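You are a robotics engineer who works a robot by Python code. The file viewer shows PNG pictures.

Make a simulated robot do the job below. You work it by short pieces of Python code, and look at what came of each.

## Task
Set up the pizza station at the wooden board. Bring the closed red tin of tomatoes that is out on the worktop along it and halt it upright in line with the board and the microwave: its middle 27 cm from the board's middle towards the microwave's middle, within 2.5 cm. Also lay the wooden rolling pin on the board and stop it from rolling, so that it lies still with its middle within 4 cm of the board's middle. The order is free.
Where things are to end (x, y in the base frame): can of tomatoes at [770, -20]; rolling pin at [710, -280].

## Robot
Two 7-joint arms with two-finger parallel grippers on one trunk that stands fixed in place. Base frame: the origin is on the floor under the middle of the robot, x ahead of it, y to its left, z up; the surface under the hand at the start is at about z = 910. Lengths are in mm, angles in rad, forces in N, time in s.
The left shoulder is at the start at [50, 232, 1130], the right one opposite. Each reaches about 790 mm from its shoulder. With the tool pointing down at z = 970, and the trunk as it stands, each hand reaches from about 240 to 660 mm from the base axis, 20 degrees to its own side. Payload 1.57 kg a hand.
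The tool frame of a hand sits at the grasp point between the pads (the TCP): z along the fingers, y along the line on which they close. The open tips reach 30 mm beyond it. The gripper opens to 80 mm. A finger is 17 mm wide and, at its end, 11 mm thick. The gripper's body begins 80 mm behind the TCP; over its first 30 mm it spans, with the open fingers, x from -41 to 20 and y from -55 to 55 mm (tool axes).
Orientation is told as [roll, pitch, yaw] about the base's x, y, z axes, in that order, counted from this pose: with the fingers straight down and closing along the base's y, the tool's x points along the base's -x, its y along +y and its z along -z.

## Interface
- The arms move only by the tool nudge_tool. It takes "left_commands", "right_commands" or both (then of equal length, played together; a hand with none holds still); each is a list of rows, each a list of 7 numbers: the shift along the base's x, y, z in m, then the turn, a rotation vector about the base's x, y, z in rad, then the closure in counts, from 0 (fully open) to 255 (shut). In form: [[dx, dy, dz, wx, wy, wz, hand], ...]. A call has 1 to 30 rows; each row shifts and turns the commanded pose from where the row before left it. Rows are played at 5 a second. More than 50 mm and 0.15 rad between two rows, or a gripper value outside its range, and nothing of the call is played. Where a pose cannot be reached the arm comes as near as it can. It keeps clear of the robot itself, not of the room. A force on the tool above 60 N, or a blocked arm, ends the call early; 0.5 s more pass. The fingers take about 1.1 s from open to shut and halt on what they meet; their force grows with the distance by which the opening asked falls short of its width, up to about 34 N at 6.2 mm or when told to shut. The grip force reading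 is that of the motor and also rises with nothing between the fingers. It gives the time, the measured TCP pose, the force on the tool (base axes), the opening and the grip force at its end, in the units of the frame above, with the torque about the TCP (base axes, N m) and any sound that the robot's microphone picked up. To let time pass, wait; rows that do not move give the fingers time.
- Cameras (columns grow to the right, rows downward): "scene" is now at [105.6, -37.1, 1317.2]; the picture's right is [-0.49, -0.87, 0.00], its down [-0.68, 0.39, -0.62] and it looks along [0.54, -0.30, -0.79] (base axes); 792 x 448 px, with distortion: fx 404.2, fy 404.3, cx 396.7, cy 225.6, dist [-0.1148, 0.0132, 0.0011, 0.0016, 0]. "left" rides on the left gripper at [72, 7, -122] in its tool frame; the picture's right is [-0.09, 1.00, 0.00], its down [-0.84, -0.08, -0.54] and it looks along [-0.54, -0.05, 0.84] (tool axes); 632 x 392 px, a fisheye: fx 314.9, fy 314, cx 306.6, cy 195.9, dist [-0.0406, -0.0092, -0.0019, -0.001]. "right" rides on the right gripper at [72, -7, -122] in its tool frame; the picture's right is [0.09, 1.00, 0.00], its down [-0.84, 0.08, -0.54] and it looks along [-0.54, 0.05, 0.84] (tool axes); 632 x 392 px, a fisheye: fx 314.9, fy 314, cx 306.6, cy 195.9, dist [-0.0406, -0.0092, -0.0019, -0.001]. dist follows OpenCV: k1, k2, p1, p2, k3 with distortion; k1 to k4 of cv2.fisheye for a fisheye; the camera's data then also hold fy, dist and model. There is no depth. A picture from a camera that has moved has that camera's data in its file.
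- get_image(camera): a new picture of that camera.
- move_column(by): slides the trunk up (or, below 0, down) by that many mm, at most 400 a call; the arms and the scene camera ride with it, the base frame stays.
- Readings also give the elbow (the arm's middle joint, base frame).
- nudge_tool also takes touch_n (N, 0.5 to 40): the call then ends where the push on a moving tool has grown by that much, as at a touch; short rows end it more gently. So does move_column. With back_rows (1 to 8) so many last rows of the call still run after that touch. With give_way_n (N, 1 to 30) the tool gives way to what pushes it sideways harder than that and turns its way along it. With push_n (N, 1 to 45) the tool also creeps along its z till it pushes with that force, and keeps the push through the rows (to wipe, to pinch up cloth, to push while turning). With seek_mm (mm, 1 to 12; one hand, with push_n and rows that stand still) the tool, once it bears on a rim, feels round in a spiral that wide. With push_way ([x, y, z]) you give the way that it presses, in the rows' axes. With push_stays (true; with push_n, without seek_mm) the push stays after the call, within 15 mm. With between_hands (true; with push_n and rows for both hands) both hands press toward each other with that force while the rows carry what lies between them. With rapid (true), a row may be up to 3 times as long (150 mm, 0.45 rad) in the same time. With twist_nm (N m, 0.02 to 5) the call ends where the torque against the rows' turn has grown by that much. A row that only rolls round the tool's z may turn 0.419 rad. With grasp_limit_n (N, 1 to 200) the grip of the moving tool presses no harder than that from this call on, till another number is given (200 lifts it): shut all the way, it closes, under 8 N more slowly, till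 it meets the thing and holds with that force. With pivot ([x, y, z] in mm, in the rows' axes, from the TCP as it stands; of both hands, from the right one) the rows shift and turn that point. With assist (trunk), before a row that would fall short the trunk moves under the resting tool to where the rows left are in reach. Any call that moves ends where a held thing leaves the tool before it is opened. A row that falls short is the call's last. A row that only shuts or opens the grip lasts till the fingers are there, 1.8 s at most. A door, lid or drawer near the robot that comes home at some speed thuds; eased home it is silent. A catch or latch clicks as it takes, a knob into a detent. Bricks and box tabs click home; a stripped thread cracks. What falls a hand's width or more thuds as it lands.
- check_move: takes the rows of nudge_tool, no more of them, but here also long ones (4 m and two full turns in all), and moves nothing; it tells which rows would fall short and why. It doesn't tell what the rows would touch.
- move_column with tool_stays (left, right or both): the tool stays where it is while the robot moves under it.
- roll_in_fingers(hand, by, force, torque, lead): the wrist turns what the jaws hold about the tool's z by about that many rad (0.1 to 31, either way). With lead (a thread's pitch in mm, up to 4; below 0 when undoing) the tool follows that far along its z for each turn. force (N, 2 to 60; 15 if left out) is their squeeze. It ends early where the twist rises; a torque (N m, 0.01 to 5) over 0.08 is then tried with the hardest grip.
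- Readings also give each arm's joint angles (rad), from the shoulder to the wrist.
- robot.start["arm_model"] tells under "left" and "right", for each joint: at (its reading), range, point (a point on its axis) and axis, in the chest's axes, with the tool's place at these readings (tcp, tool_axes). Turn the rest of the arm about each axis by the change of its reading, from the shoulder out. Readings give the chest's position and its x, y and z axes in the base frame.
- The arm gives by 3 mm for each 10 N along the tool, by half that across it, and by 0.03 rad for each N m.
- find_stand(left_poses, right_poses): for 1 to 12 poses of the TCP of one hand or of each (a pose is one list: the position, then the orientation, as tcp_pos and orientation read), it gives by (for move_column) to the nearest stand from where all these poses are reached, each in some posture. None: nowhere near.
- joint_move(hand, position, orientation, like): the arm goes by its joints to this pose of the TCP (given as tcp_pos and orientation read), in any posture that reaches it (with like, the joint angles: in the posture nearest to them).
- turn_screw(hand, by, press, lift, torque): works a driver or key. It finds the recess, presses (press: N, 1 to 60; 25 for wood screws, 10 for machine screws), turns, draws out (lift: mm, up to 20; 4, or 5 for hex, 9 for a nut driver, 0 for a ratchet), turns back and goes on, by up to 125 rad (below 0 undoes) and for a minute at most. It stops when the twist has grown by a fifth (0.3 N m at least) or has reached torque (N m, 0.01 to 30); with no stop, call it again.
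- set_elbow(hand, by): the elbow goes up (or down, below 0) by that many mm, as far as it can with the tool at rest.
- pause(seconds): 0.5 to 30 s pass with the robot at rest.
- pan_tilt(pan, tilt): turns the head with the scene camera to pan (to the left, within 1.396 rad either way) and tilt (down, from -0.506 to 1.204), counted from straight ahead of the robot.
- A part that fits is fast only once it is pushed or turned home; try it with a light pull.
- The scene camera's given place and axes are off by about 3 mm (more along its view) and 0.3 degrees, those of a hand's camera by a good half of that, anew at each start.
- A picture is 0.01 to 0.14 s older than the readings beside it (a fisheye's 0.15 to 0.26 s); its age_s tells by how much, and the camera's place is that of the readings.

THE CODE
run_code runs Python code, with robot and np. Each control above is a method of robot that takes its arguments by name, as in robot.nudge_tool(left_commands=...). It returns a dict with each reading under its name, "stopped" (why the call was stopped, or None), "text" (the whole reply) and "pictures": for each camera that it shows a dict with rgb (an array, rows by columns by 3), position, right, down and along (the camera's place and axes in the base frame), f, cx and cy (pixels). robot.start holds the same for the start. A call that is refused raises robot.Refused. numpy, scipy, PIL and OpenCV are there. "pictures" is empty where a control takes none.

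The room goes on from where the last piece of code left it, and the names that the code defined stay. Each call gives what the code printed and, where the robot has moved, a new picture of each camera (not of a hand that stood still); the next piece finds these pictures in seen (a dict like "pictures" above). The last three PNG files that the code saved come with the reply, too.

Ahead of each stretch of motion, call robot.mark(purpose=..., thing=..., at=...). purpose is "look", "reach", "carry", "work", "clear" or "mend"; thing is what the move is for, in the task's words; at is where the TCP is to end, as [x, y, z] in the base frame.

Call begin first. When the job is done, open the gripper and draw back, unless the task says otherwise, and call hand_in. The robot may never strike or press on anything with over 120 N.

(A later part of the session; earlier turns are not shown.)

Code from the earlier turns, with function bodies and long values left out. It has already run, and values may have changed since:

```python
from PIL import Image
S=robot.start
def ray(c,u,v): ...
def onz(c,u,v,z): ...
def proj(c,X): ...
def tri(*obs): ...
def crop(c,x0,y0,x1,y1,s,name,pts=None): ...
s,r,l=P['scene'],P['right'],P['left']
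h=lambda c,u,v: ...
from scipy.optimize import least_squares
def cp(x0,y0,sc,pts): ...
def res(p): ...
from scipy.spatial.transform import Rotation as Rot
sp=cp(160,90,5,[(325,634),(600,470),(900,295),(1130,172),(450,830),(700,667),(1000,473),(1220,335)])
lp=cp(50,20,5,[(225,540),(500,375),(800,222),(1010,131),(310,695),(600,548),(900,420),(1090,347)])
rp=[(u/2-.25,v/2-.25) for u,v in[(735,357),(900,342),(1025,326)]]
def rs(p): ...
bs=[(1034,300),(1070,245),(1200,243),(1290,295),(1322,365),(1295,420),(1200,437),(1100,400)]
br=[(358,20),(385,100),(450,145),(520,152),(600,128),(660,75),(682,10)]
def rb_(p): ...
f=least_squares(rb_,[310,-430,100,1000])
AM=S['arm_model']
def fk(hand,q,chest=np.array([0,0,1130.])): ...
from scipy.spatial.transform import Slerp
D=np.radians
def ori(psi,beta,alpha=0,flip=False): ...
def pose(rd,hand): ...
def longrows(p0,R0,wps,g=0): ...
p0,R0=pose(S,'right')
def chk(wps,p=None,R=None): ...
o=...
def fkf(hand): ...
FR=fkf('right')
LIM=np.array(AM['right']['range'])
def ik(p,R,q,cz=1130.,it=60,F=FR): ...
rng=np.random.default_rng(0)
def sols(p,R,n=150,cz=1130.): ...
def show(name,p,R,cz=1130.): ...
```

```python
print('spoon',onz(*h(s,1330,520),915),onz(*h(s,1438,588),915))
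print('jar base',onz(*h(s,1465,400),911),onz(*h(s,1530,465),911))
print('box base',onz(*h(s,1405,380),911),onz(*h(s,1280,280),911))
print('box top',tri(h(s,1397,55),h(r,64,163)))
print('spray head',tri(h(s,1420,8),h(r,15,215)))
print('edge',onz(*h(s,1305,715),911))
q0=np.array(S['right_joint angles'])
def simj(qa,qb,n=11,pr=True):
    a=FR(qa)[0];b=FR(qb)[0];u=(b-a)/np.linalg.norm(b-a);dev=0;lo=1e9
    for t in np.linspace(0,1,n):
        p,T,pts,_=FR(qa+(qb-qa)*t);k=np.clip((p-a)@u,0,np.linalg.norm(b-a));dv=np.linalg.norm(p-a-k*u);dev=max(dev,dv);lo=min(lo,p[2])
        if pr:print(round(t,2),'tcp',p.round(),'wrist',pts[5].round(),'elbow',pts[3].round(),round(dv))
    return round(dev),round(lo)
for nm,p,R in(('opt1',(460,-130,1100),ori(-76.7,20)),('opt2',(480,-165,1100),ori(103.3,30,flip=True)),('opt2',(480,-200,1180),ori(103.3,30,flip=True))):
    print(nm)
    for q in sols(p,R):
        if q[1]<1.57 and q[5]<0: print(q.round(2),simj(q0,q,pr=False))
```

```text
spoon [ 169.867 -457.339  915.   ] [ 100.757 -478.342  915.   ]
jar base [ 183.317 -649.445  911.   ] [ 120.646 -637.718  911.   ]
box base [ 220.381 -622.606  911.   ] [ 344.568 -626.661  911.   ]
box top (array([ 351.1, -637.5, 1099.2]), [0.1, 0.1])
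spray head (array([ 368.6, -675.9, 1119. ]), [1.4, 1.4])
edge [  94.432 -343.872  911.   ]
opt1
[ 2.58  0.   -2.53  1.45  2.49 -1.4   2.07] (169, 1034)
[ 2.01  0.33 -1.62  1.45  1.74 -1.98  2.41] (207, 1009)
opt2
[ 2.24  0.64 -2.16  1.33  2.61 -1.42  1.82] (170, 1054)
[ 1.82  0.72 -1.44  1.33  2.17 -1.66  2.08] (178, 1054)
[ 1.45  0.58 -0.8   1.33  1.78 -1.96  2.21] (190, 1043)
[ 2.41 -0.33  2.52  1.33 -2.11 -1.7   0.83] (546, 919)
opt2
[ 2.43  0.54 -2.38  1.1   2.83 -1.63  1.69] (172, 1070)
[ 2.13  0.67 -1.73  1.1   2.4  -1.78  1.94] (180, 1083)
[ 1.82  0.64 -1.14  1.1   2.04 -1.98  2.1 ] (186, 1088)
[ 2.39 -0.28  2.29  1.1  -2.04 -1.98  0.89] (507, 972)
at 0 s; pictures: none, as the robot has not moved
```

```python
Rg=ori(103.3,40,flip=True)
for p in((495,-210,1120),(490,-200,1150)):
  for seed in([2.24,.64,-2.16,1.33,2.61,-1.42,1.82],[1.95,.72,-1.6,1.33,2.3,-1.6,2.0]):
    q,ok=ik(p,Rg,seed);print(p,q.round(2),ok);print(simj(q0,q))
print(Rg.as_euler('xyz'))
```

```text
(495, -210, 1120) [ 2.16  0.71 -2.12  1.13  2.72 -1.57  1.68] True
0.0 tcp [ 390. -347. 1212.] wrist [ 390. -347. 1422.] elbow [ 130. -428. 1336.] 0
0.1 tcp [ 362. -421. 1210.] wrist [ 343. -458. 1416.] elbow [  78. -465. 1309.] 80
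0.2 tcp [ 340. -472. 1183.] wrist [ 302. -548. 1375.] elbow [  44. -494. 1266.] 137
0.3 tcp [ 335. -492. 1141.] wrist [ 285. -608. 1309.] elbow [  32. -514. 1215.] 171
0.4 tcp [ 351. -483. 1098.] wrist [ 299. -632. 1237.] elbow [  44. -525. 1166.] 181
0.5 tcp [ 382. -447. 1067.] wrist [ 342. -620. 1179.] elbow [  77. -526. 1129.] 176
0.6 tcp [ 418. -393. 1054.] wrist [ 399. -580. 1149.] elbow [ 122. -518. 1111.] 157
0.7 tcp [ 449. -332. 1058.] wrist [ 455. -521. 1149.] elbow [ 172. -501. 1118.] 119
0.8 tcp [ 470. -274. 1072.] wrist [ 498. -454. 1176.] elbow [ 215. -476. 1147.] 76
0.9 tcp [ 484. -231. 1092.] wrist [ 522. -391. 1222.] elbow [ 243. -446. 1194.] 35
1.0 tcp [ 495. -210. 1120.] wrist [ 526. -341. 1281.] elbow [ 250. -411. 1252.] 0
(181, 1054)
(495, -210, 1120) [ 1.88  0.77 -1.58  1.13  2.38 -1.7   1.86] True
0.0 tcp [ 390. -347. 1212.] wrist [ 390. -347. 1422.] elbow [ 130. -428. 1336.] 0
0.1 tcp [ 365. -418. 1214.] wrist [ 346. -447. 1421.] elbow [  83. -463. 1311.] 75
0.2 tcp [ 344. -470. 1194.] wrist [ 306. -532. 1391.] elbow [  50. -491. 1271.] 132
0.3 tcp [ 336. -497. 1158.] wrist [ 285. -592. 1338.] elbow [  36. -512. 1224.] 168
0.4 tcp [ 346. -499. 1118.] wrist [ 291. -624. 1277.] elbow [  43. -524. 1176.] 184
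0.5 tcp [ 372. -476. 1084.] wrist [ 323. -626. 1222.] elbow [  69. -527. 1136.] 182
0.6 tcp [ 406. -433. 1065.] wrist [ 372. -601. 1187.] elbow [ 109. -521. 1111.] 169
0.7 tcp [ 441. -376. 1063.] wrist [ 428. -552. 1178.] elbow [ 156. -507. 1105.] 140
0.8 tcp [ 468. -315. 1075.] wrist [ 478. -487. 1195.] elbow [ 202. -485. 1120.] 97
0.9 tcp [ 485. -257. 1095.] wrist [ 512. -414. 1232.] elbow [ 240. -456. 1152.] 47
1.0 tcp [ 495. -210. 1120.] wrist [ 526. -341. 1281.] elbow [ 265. -423. 1199.] 0
(184, 1063)
(490, -200, 1150) [ 2.21  0.68 -2.1   1.11  2.74 -1.61  1.73] True
0.0 tcp [ 390. -347. 1212.] wrist [ 390. -347. 1422.] elbow [ 130. -428. 1336.] 0
0.1 tcp [ 361. -421. 1212.] wrist [ 341. -459. 1417.] elbow [  77. -465. 1309.] 80
0.2 tcp [ 338. -471. 1186.] wrist [ 300. -550. 1377.] elbow [  43. -495. 1265.] 137
0.3 tcp [ 334. -491. 1145.] wrist [ 283. -610. 1311.] elbow [  32. -515. 1212.] 169
0.4 tcp [ 351. -481. 1105.] wrist [ 299. -633. 1240.] elbow [  46. -525. 1163.] 176
0.5 tcp [ 383. -445. 1077.] wrist [ 343. -620. 1185.] elbow [  80. -526. 1127.] 166
0.6 tcp [ 420. -389. 1068.] wrist [ 402. -578. 1158.] elbow [ 127. -516. 1112.] 149
0.7 tcp [ 450. -327. 1076.] wrist [ 459. -517. 1164.] elbow [ 177. -498. 1121.] 118
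0.8 tcp [ 470. -268. 1095.] wrist [ 501. -449. 1197.] elbow [ 220. -472. 1154.] 77
0.9 tcp [ 482. -223. 1119.] wrist [ 522. -384. 1248.] elbow [ 245. -441. 1204.] 37
1.0 tcp [ 490. -200. 1150.] wrist [ 521. -331. 1311.] elbow [ 249. -404. 1264.] 0
(176, 1068)
(490, -200, 1150) [ 1.94  0.74 -1.57  1.11  2.4  -1.73  1.91] True
0.0 tcp [ 390. -347. 1212.] wrist [ 390. -347. 1422.] elbow [ 130. -428. 1336.] 0
0.1 tcp [ 364. -418. 1216.] wrist [ 344. -449. 1423.] elbow [  82. -464. 1310.] 76
0.2 tcp [ 342. -470. 1197.] wrist [ 303. -534. 1393.] elbow [  49. -492. 1269.] 133
0.3 tcp [ 334. -496. 1162.] wrist [ 282. -595. 1340.] elbow [  36. -513. 1221.] 167
0.4 tcp [ 346. -497. 1124.] wrist [ 289. -626. 1279.] elbow [  44. -524. 1173.] 179
0.5 tcp [ 373. -473. 1093.] wrist [ 323. -627. 1226.] elbow [  72. -526. 1134.] 174
0.6 tcp [ 408. -428. 1078.] wrist [ 375. -600. 1195.] elbow [ 114. -520. 1111.] 157
0.7 tcp [ 443. -371. 1081.] wrist [ 432. -549. 1191.] elbow [ 162. -504. 1108.] 133
0.8 tcp [ 469. -308. 1097.] wrist [ 481. -482. 1214.] elbow [ 209. -481. 1126.] 94
0.9 tcp [ 484. -249. 1122.] wrist [ 512. -407. 1257.] elbow [ 245. -451. 1162.] 47
1.0 tcp [ 490. -200. 1150.] wrist [ 521. -331. 1311.] elbow [ 266. -415. 1213.] 0
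(179, 1078)
[ 0.     0.698 -1.339]
at 0 s; pictures: none, as the robot has not moved
```

```python
from scipy.optimize import minimize
PC=np.array([473.9,-133.3,938.5])
zt=lambda R:R.apply([0,0,-1.])
Pg=PC-13*zt(Rg);Ppre=Pg-120*zt(Rg);print(Pg,Ppre)
qf,ok=ik(Ppre,Rg,[1.8,.78,-1.9,1.3,2.4,-1.3,1.9]);print(qf,ok,FR(qf)[2][3])
def cost(qv):
    c=0;T_=[];W=[];Rs=[]
    for qa,qb in((q0,qv),(qv,qf)):
        for t in np.linspace(0,1,9):
            p,T,pts,_=FR(qa+(qb-qa)*t);T_.append(p);W.append(pts[5]);Rs.append(T)
    T_=np.array(T_);W=np.array(W)
    c+=np.linalg.norm(np.diff(T_,axis=0),axis=1).sum()+.7*np.linalg.norm(np.diff(W,axis=0),axis=1).sum()
    c+=60*sum(np.linalg.norm(a-b) for a,b in zip(Rs[1:],Rs[:-1]))
    c+=.05*(np.clip(-500-W[:,1],0,None)**2).sum()
    c+=.05*(np.clip(1100-T_[:,2],0,None)**2*(T_[:,1]<-330)).sum()+.05*(np.clip(1040-T_[:,2],0,None)**2).sum()
    return c
o=minimize(cost,(q0+qf)/2+np.array([0,0,0,.5,0,0,0]),bounds=[(a+.12,b-.12) for a,b in LIM],method='L-BFGS-B')
qv=o.x;print(qv,o.fun);simj(q0,qv,7);simj(qv,qf,9)
pv,Tv,_,_=FR(qv);Rv=Rot.from_matrix(Tv@np.diag([-1,1,-1]));print(pv,Rv.as_euler('xyz'))
```

```text
[ 475.822 -141.432  948.459] [ 493.567 -216.498 1040.384]
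[ 1.869  0.837 -1.825  1.248  2.458 -1.497  1.714] True [ 253.719 -437.789 1187.429]
[ 0.21   1.604  0.375  2.01   2.14  -1.406  1.277] 924.7182514226562
0.0 tcp [ 390. -347. 1212.] wrist [ 390. -347. 1422.] elbow [ 130. -428. 1336.] 0
0.17 tcp [ 382. -363. 1198.] wrist [ 366. -378. 1406.] elbow [ 107. -455. 1315.] 22
0.33 tcp [ 376. -371. 1182.] wrist [ 345. -403. 1387.] elbow [  88. -478. 1288.] 36
0.5 tcp [ 373. -369. 1166.] wrist [ 326. -419. 1364.] elbow [  73. -497. 1257.] 41
0.67 tcp [ 372. -358. 1151.] wrist [ 311. -427. 1340.] elbow [  64. -512. 1223.] 37
0.83 tcp [ 372. -338. 1141.] wrist [ 298. -427. 1316.] elbow [  61. -521. 1187.] 23
1.0 tcp [ 371. -310. 1136.] wrist [ 287. -420. 1294.] elbow [  65. -526. 1151.] 0
0.0 tcp [ 371. -310. 1136.] wrist [ 287. -420. 1294.] elbow [  65. -526. 1151.] 0
0.12 tcp [ 384. -318. 1118.] wrist [ 312. -451. 1264.] elbow [  75. -526. 1123.] 19
0.25 tcp [ 400. -311. 1098.] wrist [ 343. -464. 1230.] elbow [  95. -522. 1101.] 28
0.38 tcp [ 418. -293. 1080.] wrist [ 380. -461. 1201.] elbow [ 123. -515. 1088.] 27
0.5 tcp [ 434. -267. 1065.] wrist [ 418. -442. 1179.] elbow [ 155. -504. 1085.] 21
0.62 tcp [ 449. -240. 1052.] wrist [ 454. -415. 1168.] elbow [ 188. -490. 1095.] 18
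0.75 tcp [ 463. -218. 1042.] wrist [ 485. -385. 1167.] elbow [ 218. -474. 1116.] 21
0.88 tcp [ 477. -209. 1037.] wrist [ 508. -361. 1178.] elbow [ 241. -457. 1148.] 18
1.0 tcp [ 493. -216. 1040.] wrist [ 525. -348. 1201.] elbow [ 254. -438. 1187.] 0
[ 371.086 -309.818 1136.215] [ 0.717  0.038 -0.693]
at 0 s; pictures: none, as the robot has not moved
```

```python
L=lambda a:[float(x) for x in a]
robot.mark(purpose="reach",thing="wooden rolling pin",at=L(Pg))
o=robot.joint_move(hand="right",position=L(pv),orientation=L(Rv.as_euler('xyz')),like=L(qv))
qa=np.array(o['right_joint angles']);print(o['stopped'],qa,o['right_tcp_pos'],o['time_s'])
if o['stopped'] is None and np.abs(qa-qv).max()<0.25:
    o=robot.joint_move(hand="right",position=L(Ppre),orientation=L(Rg.as_euler('xyz')),like=L(qf))
print(o['text'])
```

```text
None [ 0.143  1.604  0.443  2.011  2.136 -1.405  1.276] [370.6, -309.7, 1137.2] 2.1
time_s: 6.1
left_tcp_pos: [464.8, 41.4, 1170.1]
left_orientation: [0.0, -0.001, 0.0]
left_force: [0.5, 0.6, 0.2]
left_wrist_torque: [0.01, 0.02, 0.03]
left_finger_gap: 80.0
left_grip_force: 0.0
left_joint angles: [1.993, 0.129, -1.346, 1.052, 1.822, -2.007, 1.028]
left_elbow: [315.6, 249.2, 1256.8]
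right_tcp_pos: [494.8, -215.6, 1039.2]
right_orientation: [0.002, 0.702, -1.341]
right_force: [0.7, -0.2, 0.1]
right_wrist_torque: [-0.03, 0.0, 0.0]
right_finger_gap: 80.1
right_grip_force: 0.0
right_joint angles: [1.803, 0.846, -1.714, 1.246, 2.398, -1.525, 1.747]
right_elbow: [254.9, -442.0, 1178.5]
trunk travel left (down, up): [-299.0, 144.0]
chest position: [-0.2, -1.4, 1130.0]
chest axes: [[1.0, 0.0, 0.0], [0.0, 1.0, 0.0001], [0.0, -0.0001, 1.0]]
head pan, tilt: [-0.515, 0.904]
at 6 s; pictures: scene, right
```

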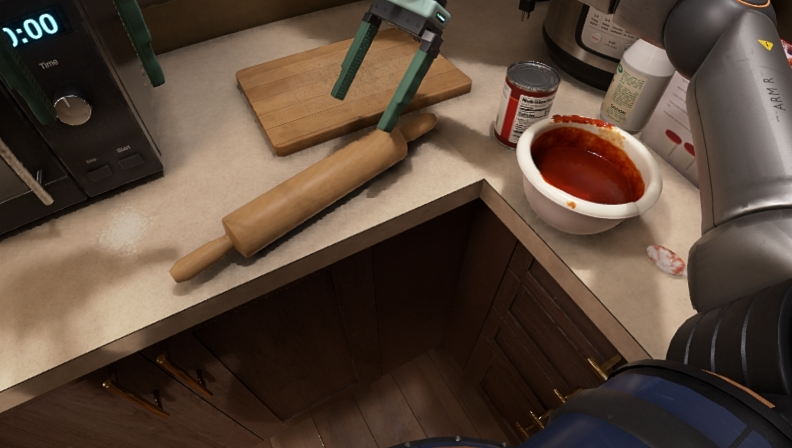

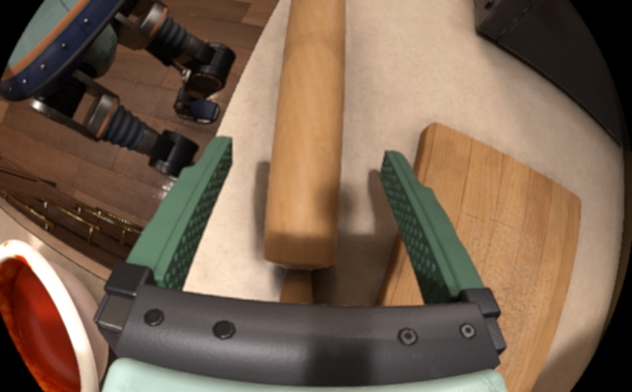

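```python
cur=o
c=seen['right'];u=np.array([np.cos(D(103.3)),np.sin(D(103.3)),0]);n=np.array([u[1],-u[0],0])
pts=[PC+u*t+27.3*(np.cos(a)*n+np.sin(a)*np.array([0,0,1])) for t in(-130,-60,0,60) for a in np.linspace(0,np.pi,15)]
crop(c,200,0,450,320,4,'a.png',np.array(pts))
r1=c
print('board nl',tri((r1,432,123),(s,*cp(220,10,5,[(275,688)])[0])),'fl',tri((r1,580,200),(s,*cp(220,10,5,[(77,312)])[0]),h(l,491,587)))
p1,R1=pose(cur,'right')
GP=np.array([707,-281,959.])
def canp(x,y,psi,beta=60,z=990,d=10): 
    R=ori(psi,beta);return (np.array([x,y,z])-d*zt(R),R)
for yaw,al in((45,5),(45,-5),(40,0)):
    Rp=ori(yaw,40,al,flip=True);Pp=GP-13*zt(Rp);print(yaw,al,Pp,'wrist',Pp-210*zt(Rp))
    chk([(Pg,Rg),(Pg+[0,0,55],Rg),(Pp+[0,0,30],Rp),(Pp,Rp),(Pp-90*zt(Rp)+[0,0,20],Rp),
     canp(434,-368,-80,z=1036),canp(448,-447,-80),canp(465,-300,-45),canp(490,-100,10),canp(560,-20,22),canp(770,-20,16)],p1,R1)
```

```text
board nl (array([ 589.7, -103.9,  927.4]), [0.4, 0.4]) fl (array([ 828.9, -105.5,  930.3]), [1.1, 1.2, 1.9])
45 5 [ 701.705 -287.522  968.921] wrist [ 616.17  -392.886 1129.178]
right hand would fall short: row 3, 4 (row 3: joint 4 at its end (1 is at the shoulder); short by 16.0 mm and 0.052 rad; another posture of the arm reaches the last pose; with assist the robot looks for a place from which the rows are in reach)
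45 -5 [ 700.478 -286.295  968.921] wrist [ 595.114 -371.83  1129.178]
every row is in reach
40 0 [ 700.599 -286.371  968.959] wrist [ 597.194 -373.138 1129.828]
every row is in reach
at 6 s; pictures: scene, a.png
```

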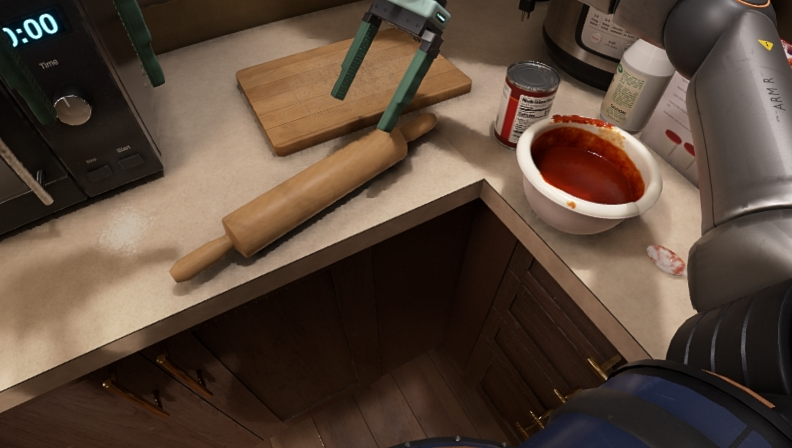

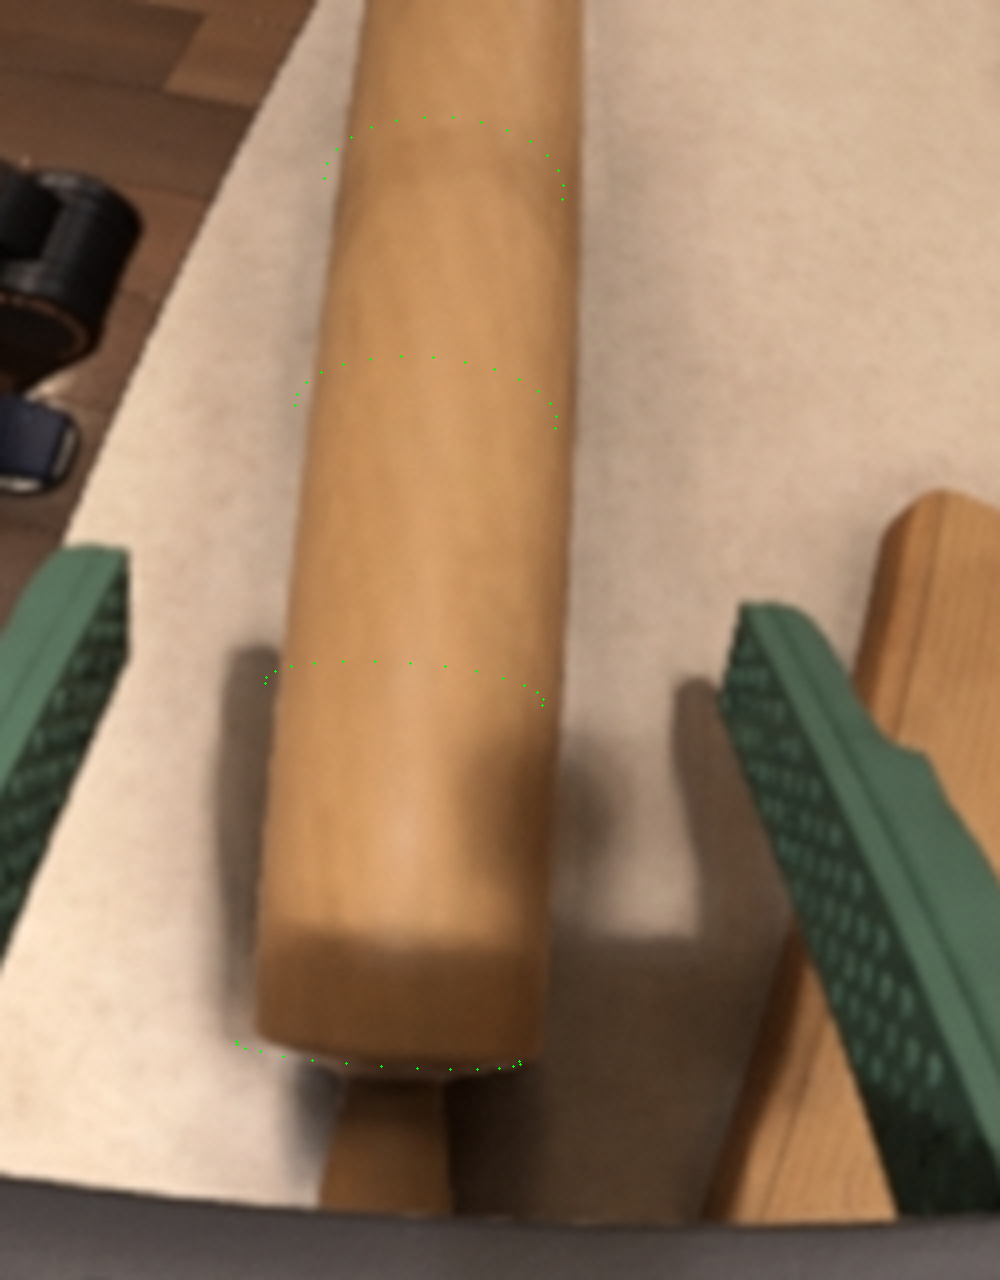

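```python
T0=np.diag([-1,1,-1.])
def tool2base(p,R,X): return p+(R.as_matrix()@T0@np.array(X,float).T).T
tips=[[8.5,-40,30],[8.5,40,30],[-8.5,-40,30],[-8.5,40,30]]
print(proj(r1,tool2base(p1,R1,tips)))
print((R1.as_matrix()@T0).T@(r1['position']-p1))
pts=[[x,y,z] for x in(-8.5,8.5) for y in(-40,40) for z in range(-60,31,5)]
crop(r1,170,110,450,290,5,'a.png',tool2base(p1,R1,pts))
crop(seen['scene'],310,0,470,150,7,'b.png',tool2base(p1,R1,pts))
```

```text
[[235.079 134.864]
 [383.387 147.808]
 [235.349 163.064]
 [377.369 174.883]]
[  71.988   -7.383 -123.404]
at 6 s; pictures: a.png, b.png
```

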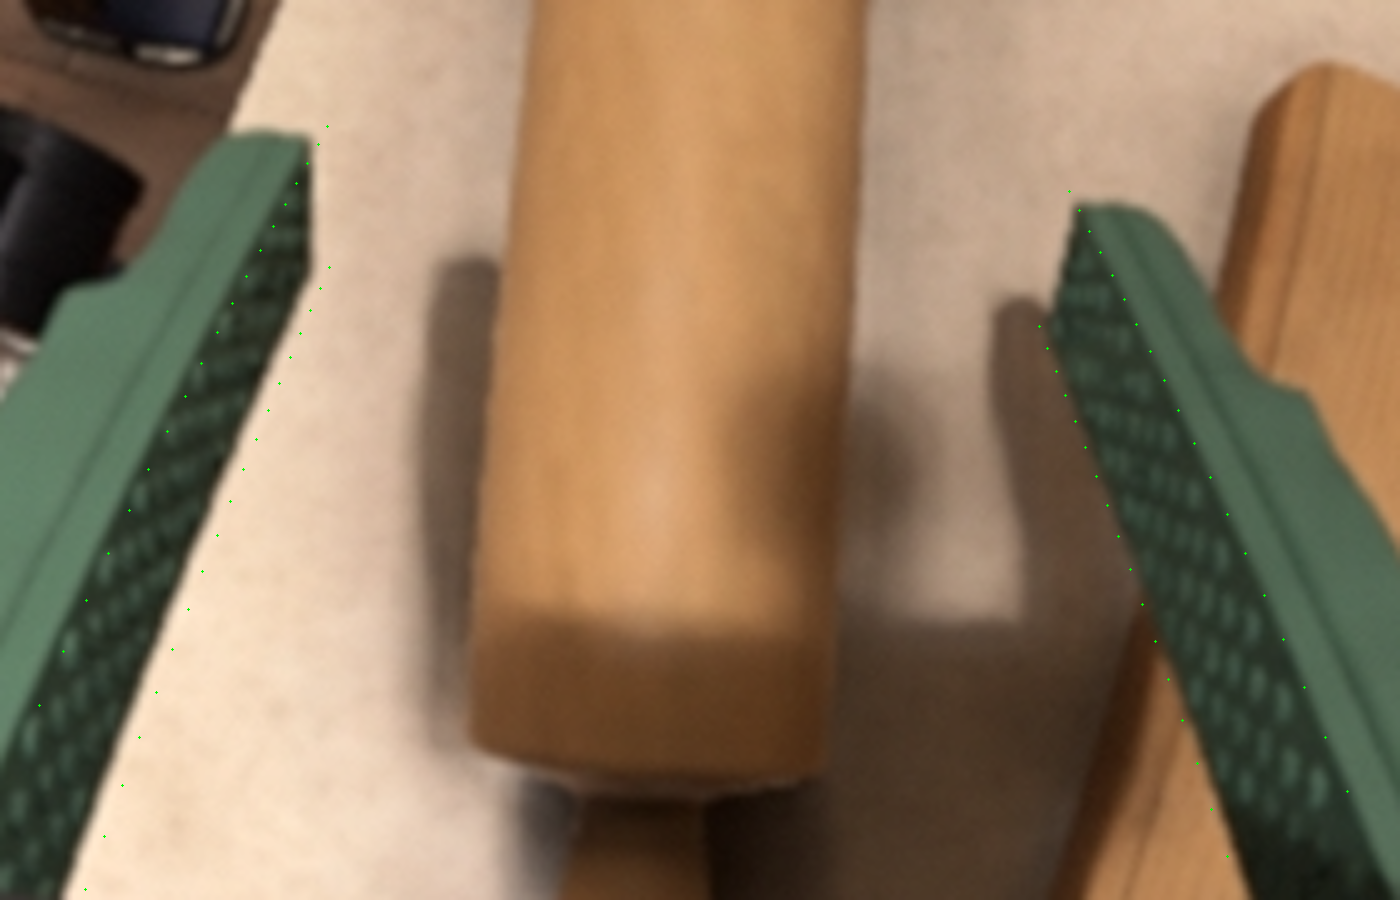

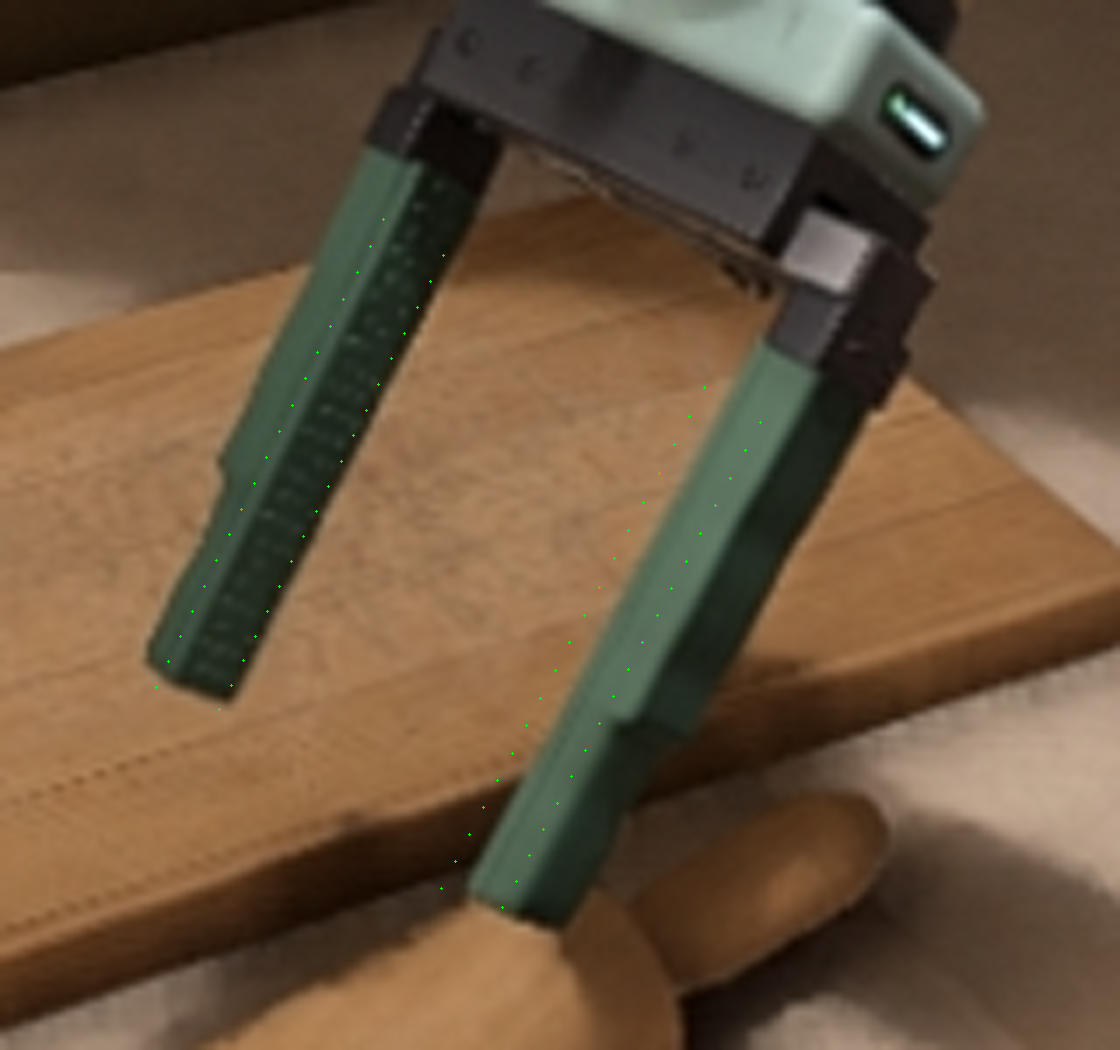

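```python
from scipy.interpolate import PchipInterpolator
def path(p,R,wps,n,g,ease=True,ret=False):
    Ps=np.array([p]+[np.array(w[0],float) for w in wps]);Rs=Rot.concatenate([R]+[w[1] for w in wps])
    d=[max(np.linalg.norm(Ps[i+1]-Ps[i]),330*(Rs[i+1]*Rs[i].inv()).magnitude(),1e-3) for i in range(len(wps))]
    k=np.r_[0,np.cumsum(d)];k/=k[-1]
    v=np.minimum(np.minimum(np.arange(1,n+1)/2.5,np.arange(n,0,-1)/3.5),1) if ease else np.ones(n)
    t=np.clip(np.cumsum(v)/v.sum(),0,1)
    pp=PchipInterpolator(k,Ps)(t);rr=Slerp(k,Rs)(t)
    W=[(pp[i],rr[i]) for i in range(n)]
    rows=longrows(p,R,W,g);a=np.array(rows)
    assert np.linalg.norm(a[:,:3],axis=1).max()<.05 and np.linalg.norm(a[:,3:6],axis=1).max()<.15,(np.linalg.norm(a[:,:3],axis=1).max(),np.linalg.norm(a[:,3:6],axis=1).max())
    return (rows,W) if ret else rows
def rep(o):
    print('stopped',o['stopped'],'t',o['time_s']);print('\n'.join(x for x in o['text'].split('\n') if not x.startswith(('left','chest axes','head','time'))))
PC2=PC+3.5*n;Pg=PC2-13*zt(Rg);print(Pg)
rows=path((p1+Ppre)/2,Rg,[(Pg,Rg)],7,0)+[[0,0,0,0,0,0,255]]
cur=robot.nudge_tool(right_commands=rows);rep(cur)
```

```text
[ 479.228 -140.627  948.459]
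stopped None t 9.2
right_tcp_pos: [478.3, -140.7, 948.7]
right_orientation: [0.0, 0.702, -1.341]
right_force: [-0.1, -0.2, 0.7]
right_wrist_torque: [-0.01, -0.03, 0.0]
right_finger_gap: 54.9
right_grip_force: 34.1
right_joint angles: [1.656, 0.787, -1.77, 1.445, 2.334, -1.208, 1.812]
right_elbow: [269.4, -424.7, 1143.8]
right joints allow a turn about the tool's z of: [1.396, -4.887]
trunk travel left (down, up): [-299.0, 144.0]
chest position: [-0.2, -0.5, 1129.7]
at 9 s; pictures: scene, right
```

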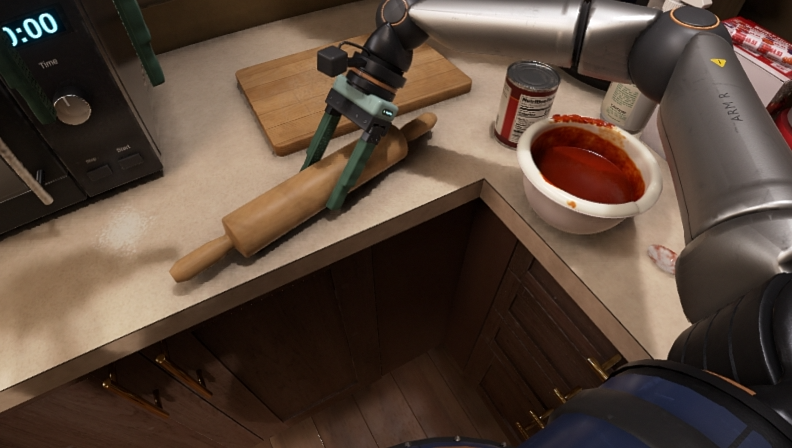

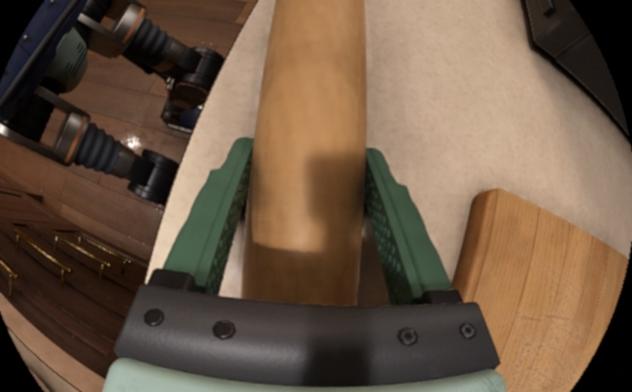

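```python
GP=np.array([708,-281,958.5]);Rp=ori(42,40,0,flip=True);Pp=GP-13*zt(Rp)
Rm=ori(70,40,0,flip=True)
rows,W=path(Pg,Rg,[(Pg+[5,-2,50],Rg),((Pg+Pp)/2+[8,-8,52],Rm),(Pp+[-10,5,36],Rp),(Pp+[0,0,14],Rp)],20,255,ret=True)
for p,R in W[::2]:
    c_=p+13*zt(R);a=zt(R)*[1,1,0];a/=np.linalg.norm(a);print(c_.round(),(c_+211*a).round(),(c_-211*a).round())
t=robot.check_move(right_commands=rows)['text'];print(t)
if 'every row' in t:
    robot.mark(purpose="carry",thing="wooden rolling pin",at=L(Pp))
    cur=robot.nudge_tool(right_commands=rows);rep(cur)
    Image.fromarray(robot.get_image(camera='left')['pictures']['left']['rgb']).resize((1264,784)).save('l.png')
```

```text
[ 478. -133.  950.] [429.  73. 950.] [ 526. -338.  950.]
[ 483. -135.  989.] [436.  71. 989.] [ 530. -340.  989.]
[ 501. -146.  994.] [484.  65. 994.] [ 518. -356.  994.]
[ 533. -167.  998.] [546.  44. 998.] [ 519. -377.  998.]
[ 569. -192. 1000.] [ 613.   14. 1000.] [ 525. -398. 1000.]
[ 602. -214. 1000.] [ 676.  -16. 1000.] [ 529. -412. 1000.]
[ 633. -234. 1000.] [ 734.  -49. 1000.] [ 532. -420. 1000.]
[ 663. -254.  999.] [789. -86. 999.] [ 536. -423.  999.]
[ 690. -271.  996.] [ 840. -123.  996.] [ 540. -420.  996.]
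[ 705. -280.  980.] [ 862. -139.  980.] [ 549. -421.  980.]
every row is in reach
stopped None t 14.0
right_tcp_pos: [700.7, -287.5, 982.3]
right_orientation: [-0.003, 0.696, -2.408]
right_force: [0.0, 0.5, -6.4]
right_wrist_torque: [-0.02, 0.04, -0.01]
right_finger_gap: 54.9
right_grip_force: 34.3
right_joint angles: [1.651, 0.511, -1.78, 0.529, 2.267, -1.051, 2.269]
right_elbow: [317.9, -361.2, 1147.8]
right joints allow a turn about the tool's z of: [0.698, -5.236]
trunk travel left (down, up): [-299.0, 144.0]
chest position: [0.8, 0.1, 1130.3]
at 14 s; pictures: scene, right, l.png
```

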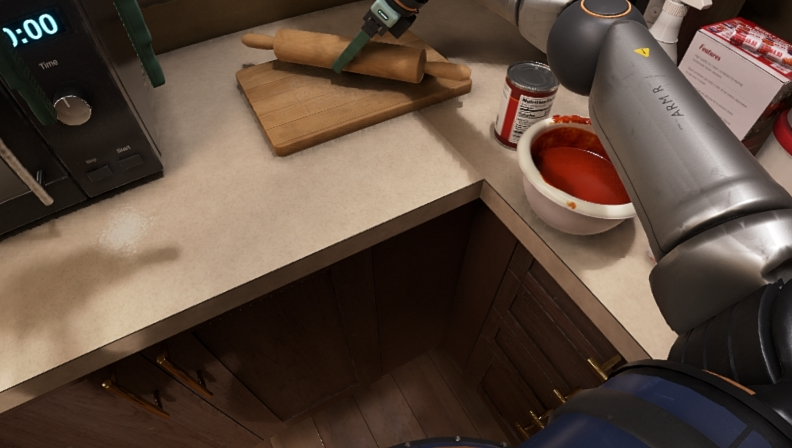

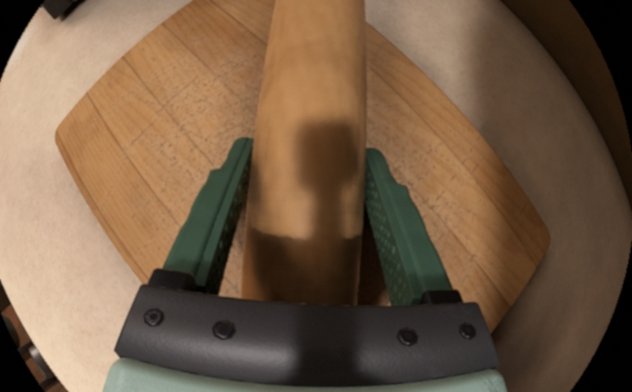

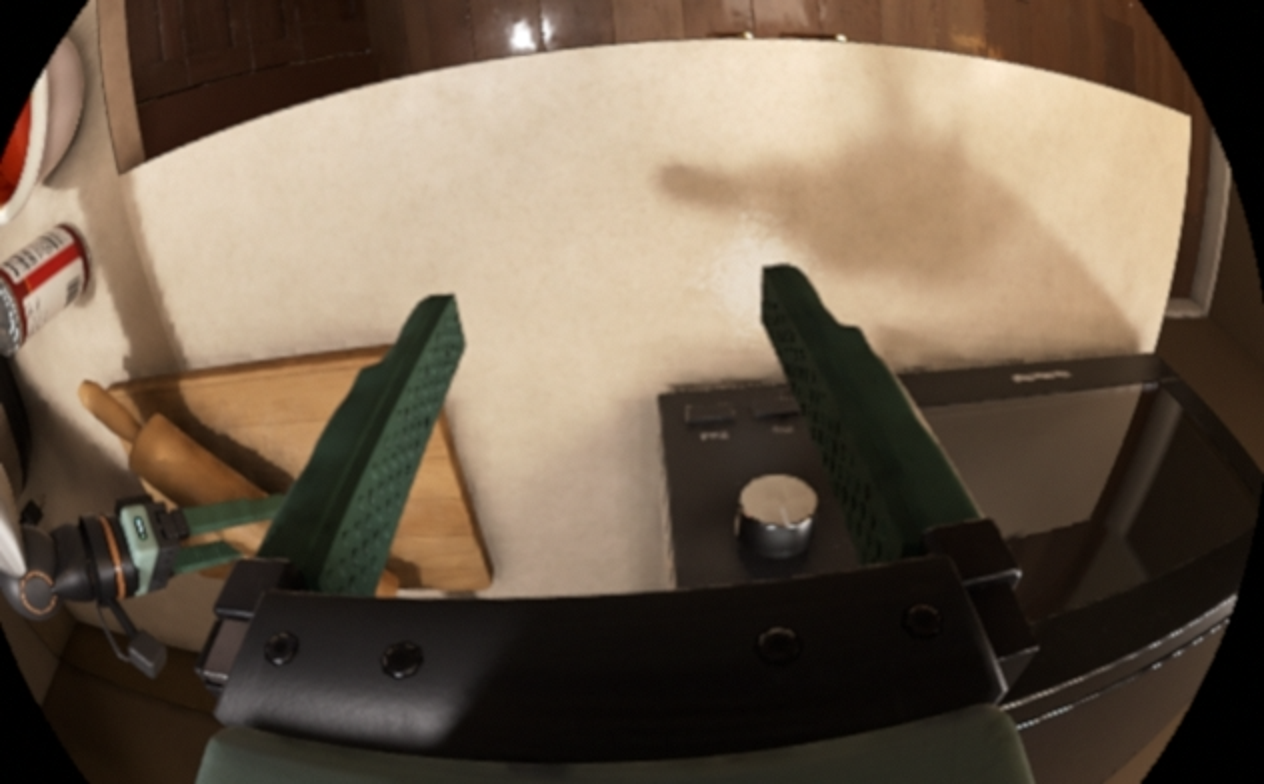

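```python
rows=[[0,0,-d/1000,0,0,0,255] for d in(4,4,3,2,1.5,1.5,1.5,1.5,1.5,1.5)]
cur=robot.nudge_tool(right_commands=rows,touch_n=4);rep(cur)
```

```text
stopped stopped in row 7 (right hand): the force on the tool changed by as much as was asked; the commanded pose now lies on the row's line, as far along as the tool got t 15.9
right_tcp_pos: [700.7, -287.2, 970.6]
right_orientation: [-0.004, 0.702, -2.406]
right_force: [-0.4, -0.9, -2.4]
right_wrist_torque: [0.18, -0.19, 0.09]
right_finger_gap: 54.9
right_grip_force: 34.5
right_joint angles: [1.623, 0.511, -1.765, 0.524, 2.267, -1.033, 2.25]
right_elbow: [317.2, -360.5, 1139.9]
right joints allow a turn about the tool's z of: [0.698, -5.236]
trunk travel left (down, up): [-299.0, 144.0]
chest position: [0.4, 0.1, 1130.3]
stopped in row 7 (right hand): the force on the tool changed by as much as was asked; the commanded pose now lies on the row's line, as far along as the tool got
at 16 s; pictures: scene, right
```

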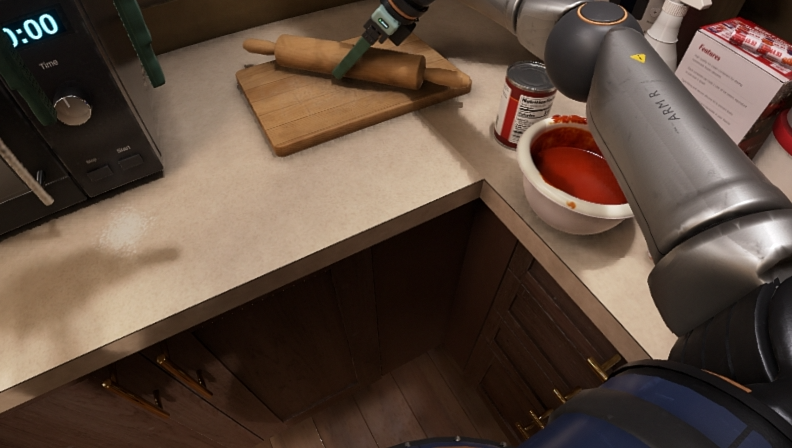

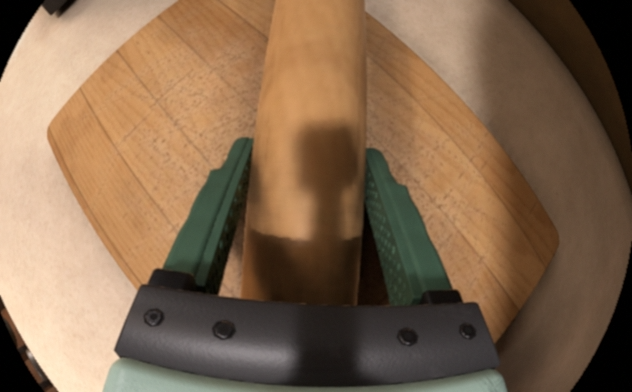

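```python
robot.mark(purpose="work",thing="wooden rolling pin",at=L(cur['right_tcp_pos']))
rows=[[0,0,-.0008,0,0,0,95],[0,0,0,0,0,0,83],[0,0,0,0,0,0,72],[0,0,0,0,0,0,58]]+[[0,0,0,0,0,0,58]]*3
cur=robot.nudge_tool(right_commands=rows);rep(cur)
import time
ims=[]
for i in range(3):
    g=robot.get_image(camera='right');ims.append(g['pictures']['right']['rgb'][60:260,190:430]);print(g.get('time_s'));time.sleep(.4)
Image.fromarray(np.hstack(ims)).resize((1800,500),Image.LANCZOS).save('a.png')
```

```text
stopped None t 18.5
right_tcp_pos: [702.1, -286.1, 968.9]
right_orientation: [0.002, 0.698, -2.405]
right_force: [-0.5, -0.4, -0.3]
right_mean force: [0.11, -0.11, -0.19]
right_wrist_torque: [0.0, -0.03, -0.01]
right_finger_gap: 62.0
right_grip_force: 0.2
right_joint angles: [1.621, 0.511, -1.765, 0.524, 2.262, -1.031, 2.251]
right_elbow: [315.6, -360.0, 1140.7]
right joints allow a turn about the tool's z of: [0.698, -5.236]
trunk travel left (down, up): [-299.0, 144.0]
chest position: [0.4, 0.3, 1130.3]
None
None
None
at 18 s; pictures: scene, right, a.png
```

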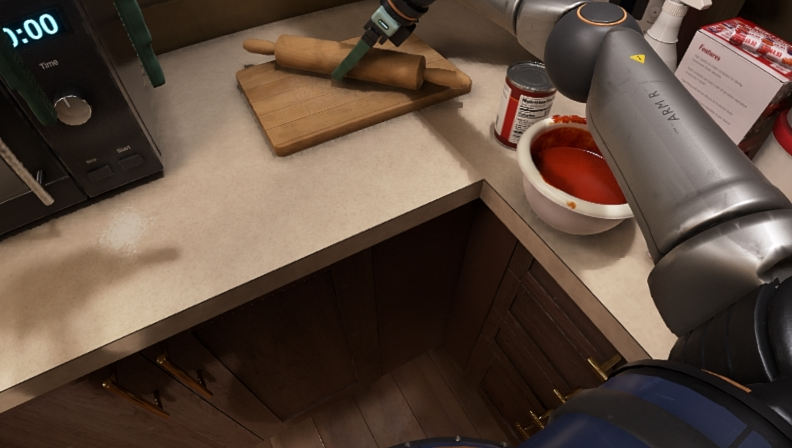

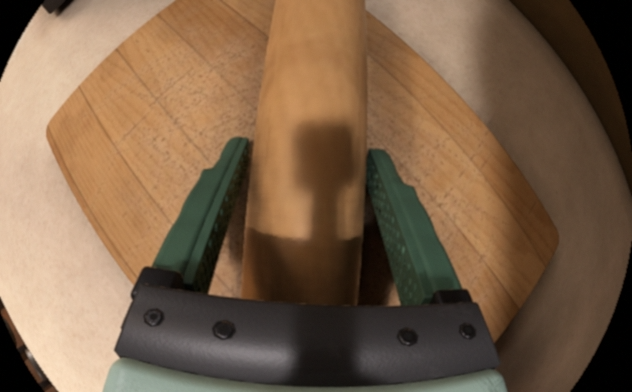

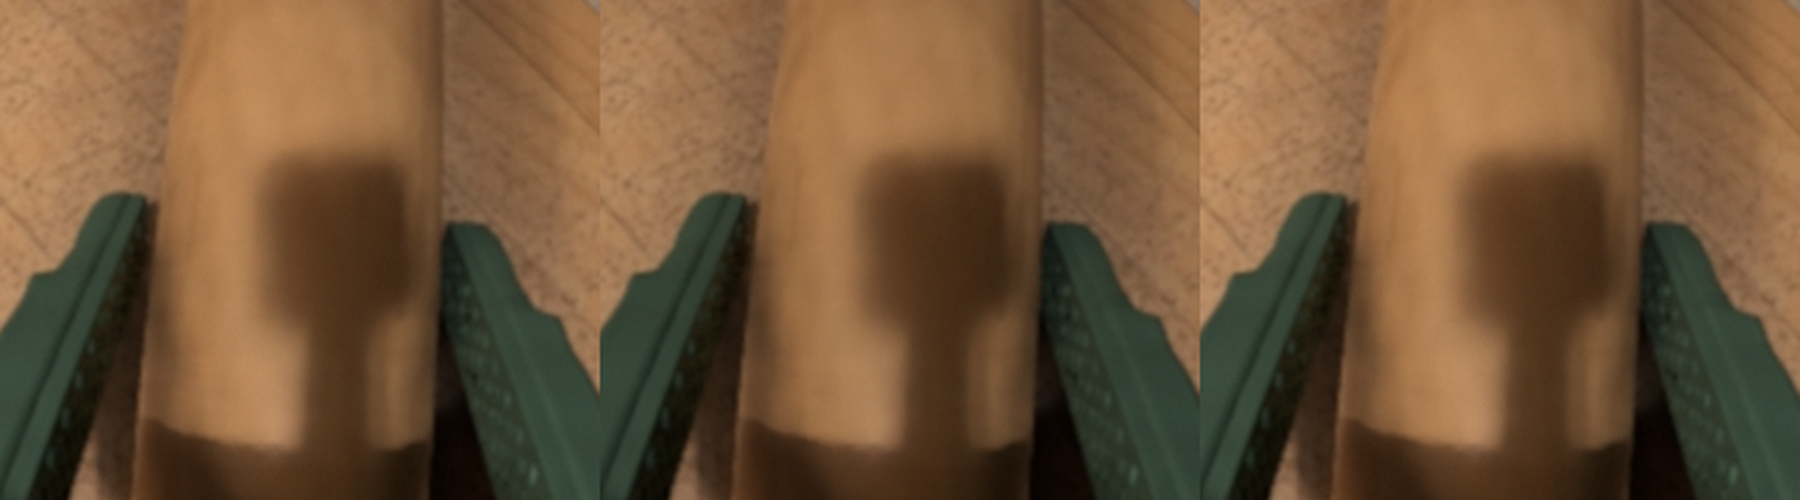

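```python
p2,R2=pose(cur,'right');PIN=p2+13*zt(R2);up=np.array([np.cos(D(42)),np.sin(D(42)),0]);print(PIN)
s_pin=seen['scene']
HP=[[x,y,z] for x in(-9,9) for y in(-55,-40,40,55) for z in(30,10,-10,-40,-70)]+[[x,y,z] for x in(-41,20) for y in(-55,0,55) for z in(-80,-110)]+\
   [[72+.54*t+a*.84,-7+b,-122-.84*t+a*.54] for t in(-5,55) for a in(-20,20) for b in(-20,20)]+[[40*np.cos(a),40*np.sin(a),z] for a in np.arange(0,6.2,.8) for z in(-140,-180,-210,-245)]
def dcyl(X,c,R,top):
    a=np.linalg.norm(X[:,:2]-c,axis=1)-R;b=X[:,2]-top
    return np.where((a>0)&(b>0),np.hypot(a,b),np.maximum(a,b)).min()
def dseg(X,c,u,hl,R):
    t=np.clip((X-c)@u,-hl,hl);return (np.linalg.norm(X-c-t[:,None]*u,axis=1)-R).min()
def dbox(X,lo,hi): return np.linalg.norm(np.maximum(np.maximum(np.array(lo)-X,X-np.array(hi)),0),axis=1).min()
def clear(X):
    return dict(pin=round(min(dseg(X,PIN,up,125,28),dseg(X,PIN,up,200,14))),can=round(dcyl(X,[448,-447],38,1020)),bowl=round(dcyl(X,[298,-407],90,1005)),
      board=round(dbox(X,[585,-460,900],[832,-103,932])),mw=round(dbox(X,[625,48,900],[1000,550,1250])),lh=round(dbox(X,[455,-14,1140],[475,96,1300])))
C0=np.array([449,-447.])
Pc,Rc=canp(*C0,-80);Pcpre=Pc-85*zt(Rc);print(Pc,Pcpre)
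Rmid=Slerp([0,1],Rot.concatenate([Rp,Rc]))(.55)
Pout=p2-70*zt(Rp)+[0,0,12]
rows,W=path(p2,Rp,[(Pout,Rp),((535,-338,1062),Rmid),(Pcpre,Rc)],19,0,ret=True)
q=np.array(cur['right_joint angles'])
for p,R in W:
    q,ok=ik(p,R,q);print(p.round(),clear(tool2base(p,R,HP)),ok,FR(q)[2][3].round(),q.round(2))
print(clear(tool2base(Pc,Rc,HP)))
print(robot.check_move(right_commands=rows)['text'])
```

```text
[ 708.306 -280.507  958.94 ]
[ 447.496 -438.471  995.   ] [ 434.714 -365.977 1037.5  ]
[ 695. -294.  986.] {'pin': 11, 'can': 135, 'bowl': 210, 'board': 26, 'mw': 284, 'lh': 316} True [ 309. -372. 1150.] [ 1.66  0.56 -1.78  0.6   2.25 -1.04  2.29]
[ 680. -309. 1020.] {'pin': 21, 'can': 138, 'bowl': 202, 'board': 59, 'mw': 298, 'lh': 316} True [ 295. -393. 1168.] [ 1.74  0.64 -1.79  0.7   2.23 -1.08  2.34]
[ 663. -318. 1037.] {'pin': 34, 'can': 132, 'bowl': 194, 'board': 75, 'mw': 309, 'lh': 313} True [ 281. -408. 1182.] [ 1.81  0.7  -1.82  0.81  2.19 -1.11  2.38]
[ 646. -322. 1043.] {'pin': 37, 'can': 130, 'bowl': 190, 'board': 77, 'mw': 316, 'lh': 306} True [ 276. -410. 1196.] [ 1.88  0.71 -1.88  0.87  2.12 -1.17  2.4 ]
[ 629. -325. 1049.] {'pin': 40, 'can': 127, 'bowl': 182, 'board': 79, 'mw': 311, 'lh': 287} True [ 271. -411. 1208.] [ 1.94  0.72 -1.92  0.94  2.05 -1.24  2.41]
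[ 613. -328. 1053.] {'pin': 43, 'can': 126, 'bowl': 176, 'board': 82, 'mw': 294, 'lh': 265} True [ 267. -411. 1220.] [ 2.    0.72 -1.97  1.    1.99 -1.3   2.41]
[ 597. -330. 1056.] {'pin': 47, 'can': 126, 'bowl': 171, 'board': 88, 'mw': 278, 'lh': 243} True [ 263. -410. 1230.] [ 2.05  0.71 -2.01  1.07  1.93 -1.36  2.42]
[ 581. -331. 1059.] {'pin': 51, 'can': 121, 'bowl': 165, 'board': 94, 'mw': 263, 'lh': 221} True [ 259. -409. 1240.] [ 2.09  0.7  -2.05  1.14  1.87 -1.41  2.42]
[ 565. -333. 1061.] {'pin': 55, 'can': 105, 'bowl': 147, 'board': 101, 'mw': 252, 'lh': 200} True [ 256. -407. 1249.] [ 2.13  0.69 -2.09  1.22  1.82 -1.46  2.42]
[ 550. -335. 1062.] {'pin': 58, 'can': 89, 'bowl': 127, 'board': 109, 'mw': 245, 'lh': 182} True [ 253. -405. 1256.] [ 2.17  0.68 -2.13  1.3   1.77 -1.52  2.43]
[ 534. -338. 1062.] {'pin': 61, 'can': 73, 'bowl': 109, 'board': 109, 'mw': 240, 'lh': 166} True [ 250. -403. 1263.] [ 2.2   0.67 -2.16  1.38  1.72 -1.56  2.43]
[ 519. -342. 1061.] {'pin': 65, 'can': 59, 'bowl': 91, 'board': 110, 'mw': 236, 'lh': 154} True [ 248. -401. 1270.] [ 2.23  0.66 -2.2   1.46  1.67 -1.61  2.43]
[ 504. -345. 1060.] {'pin': 70, 'can': 48, 'bowl': 74, 'board': 111, 'mw': 237, 'lh': 147} True [ 246. -399. 1275.] [ 2.26  0.65 -2.24  1.55  1.61 -1.65  2.43]
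[ 489. -349. 1057.] {'pin': 76, 'can': 38, 'bowl': 58, 'board': 112, 'mw': 243, 'lh': 149} True [ 245. -396. 1279.] [ 2.28  0.64 -2.28  1.63  1.56 -1.69  2.43]
[ 474. -354. 1053.] {'pin': 77, 'can': 31, 'bowl': 43, 'board': 113, 'mw': 254, 'lh': 144} True [ 245. -393. 1283.] [ 2.29  0.63 -2.32  1.72  1.51 -1.73  2.44]
[ 459. -358. 1048.] {'pin': 77, 'can': 27, 'bowl': 27, 'board': 116, 'mw': 261, 'lh': 136} True [ 246. -389. 1286.] [ 2.3   0.61 -2.37  1.81  1.46 -1.77  2.45]
[ 447. -362. 1043.] {'pin': 78, 'can': 27, 'bowl': 15, 'board': 120, 'mw': 266, 'lh': 131} True [ 248. -385. 1287.] [ 2.3   0.59 -2.41  1.89  1.42 -1.8   2.47]
[ 439. -365. 1039.] {'pin': 80, 'can': 28, 'bowl': 10, 'board': 122, 'mw': 271, 'lh': 129} True [ 250. -382. 1287.] [ 2.3   0.58 -2.44  1.94  1.38 -1.82  2.48]
[ 435. -366. 1038.] {'pin': 81, 'can': 29, 'bowl': 10, 'board': 124, 'mw': 273, 'lh': 128} True [ 251. -381. 1287.] [ 2.3   0.57 -2.45  1.96  1.37 -1.83  2.49]
{'pin': 51, 'can': 1, 'bowl': 2, 'board': 89, 'mw': 320, 'lh': 203}
every row is in reach
at 18 s; pictures: scene
```

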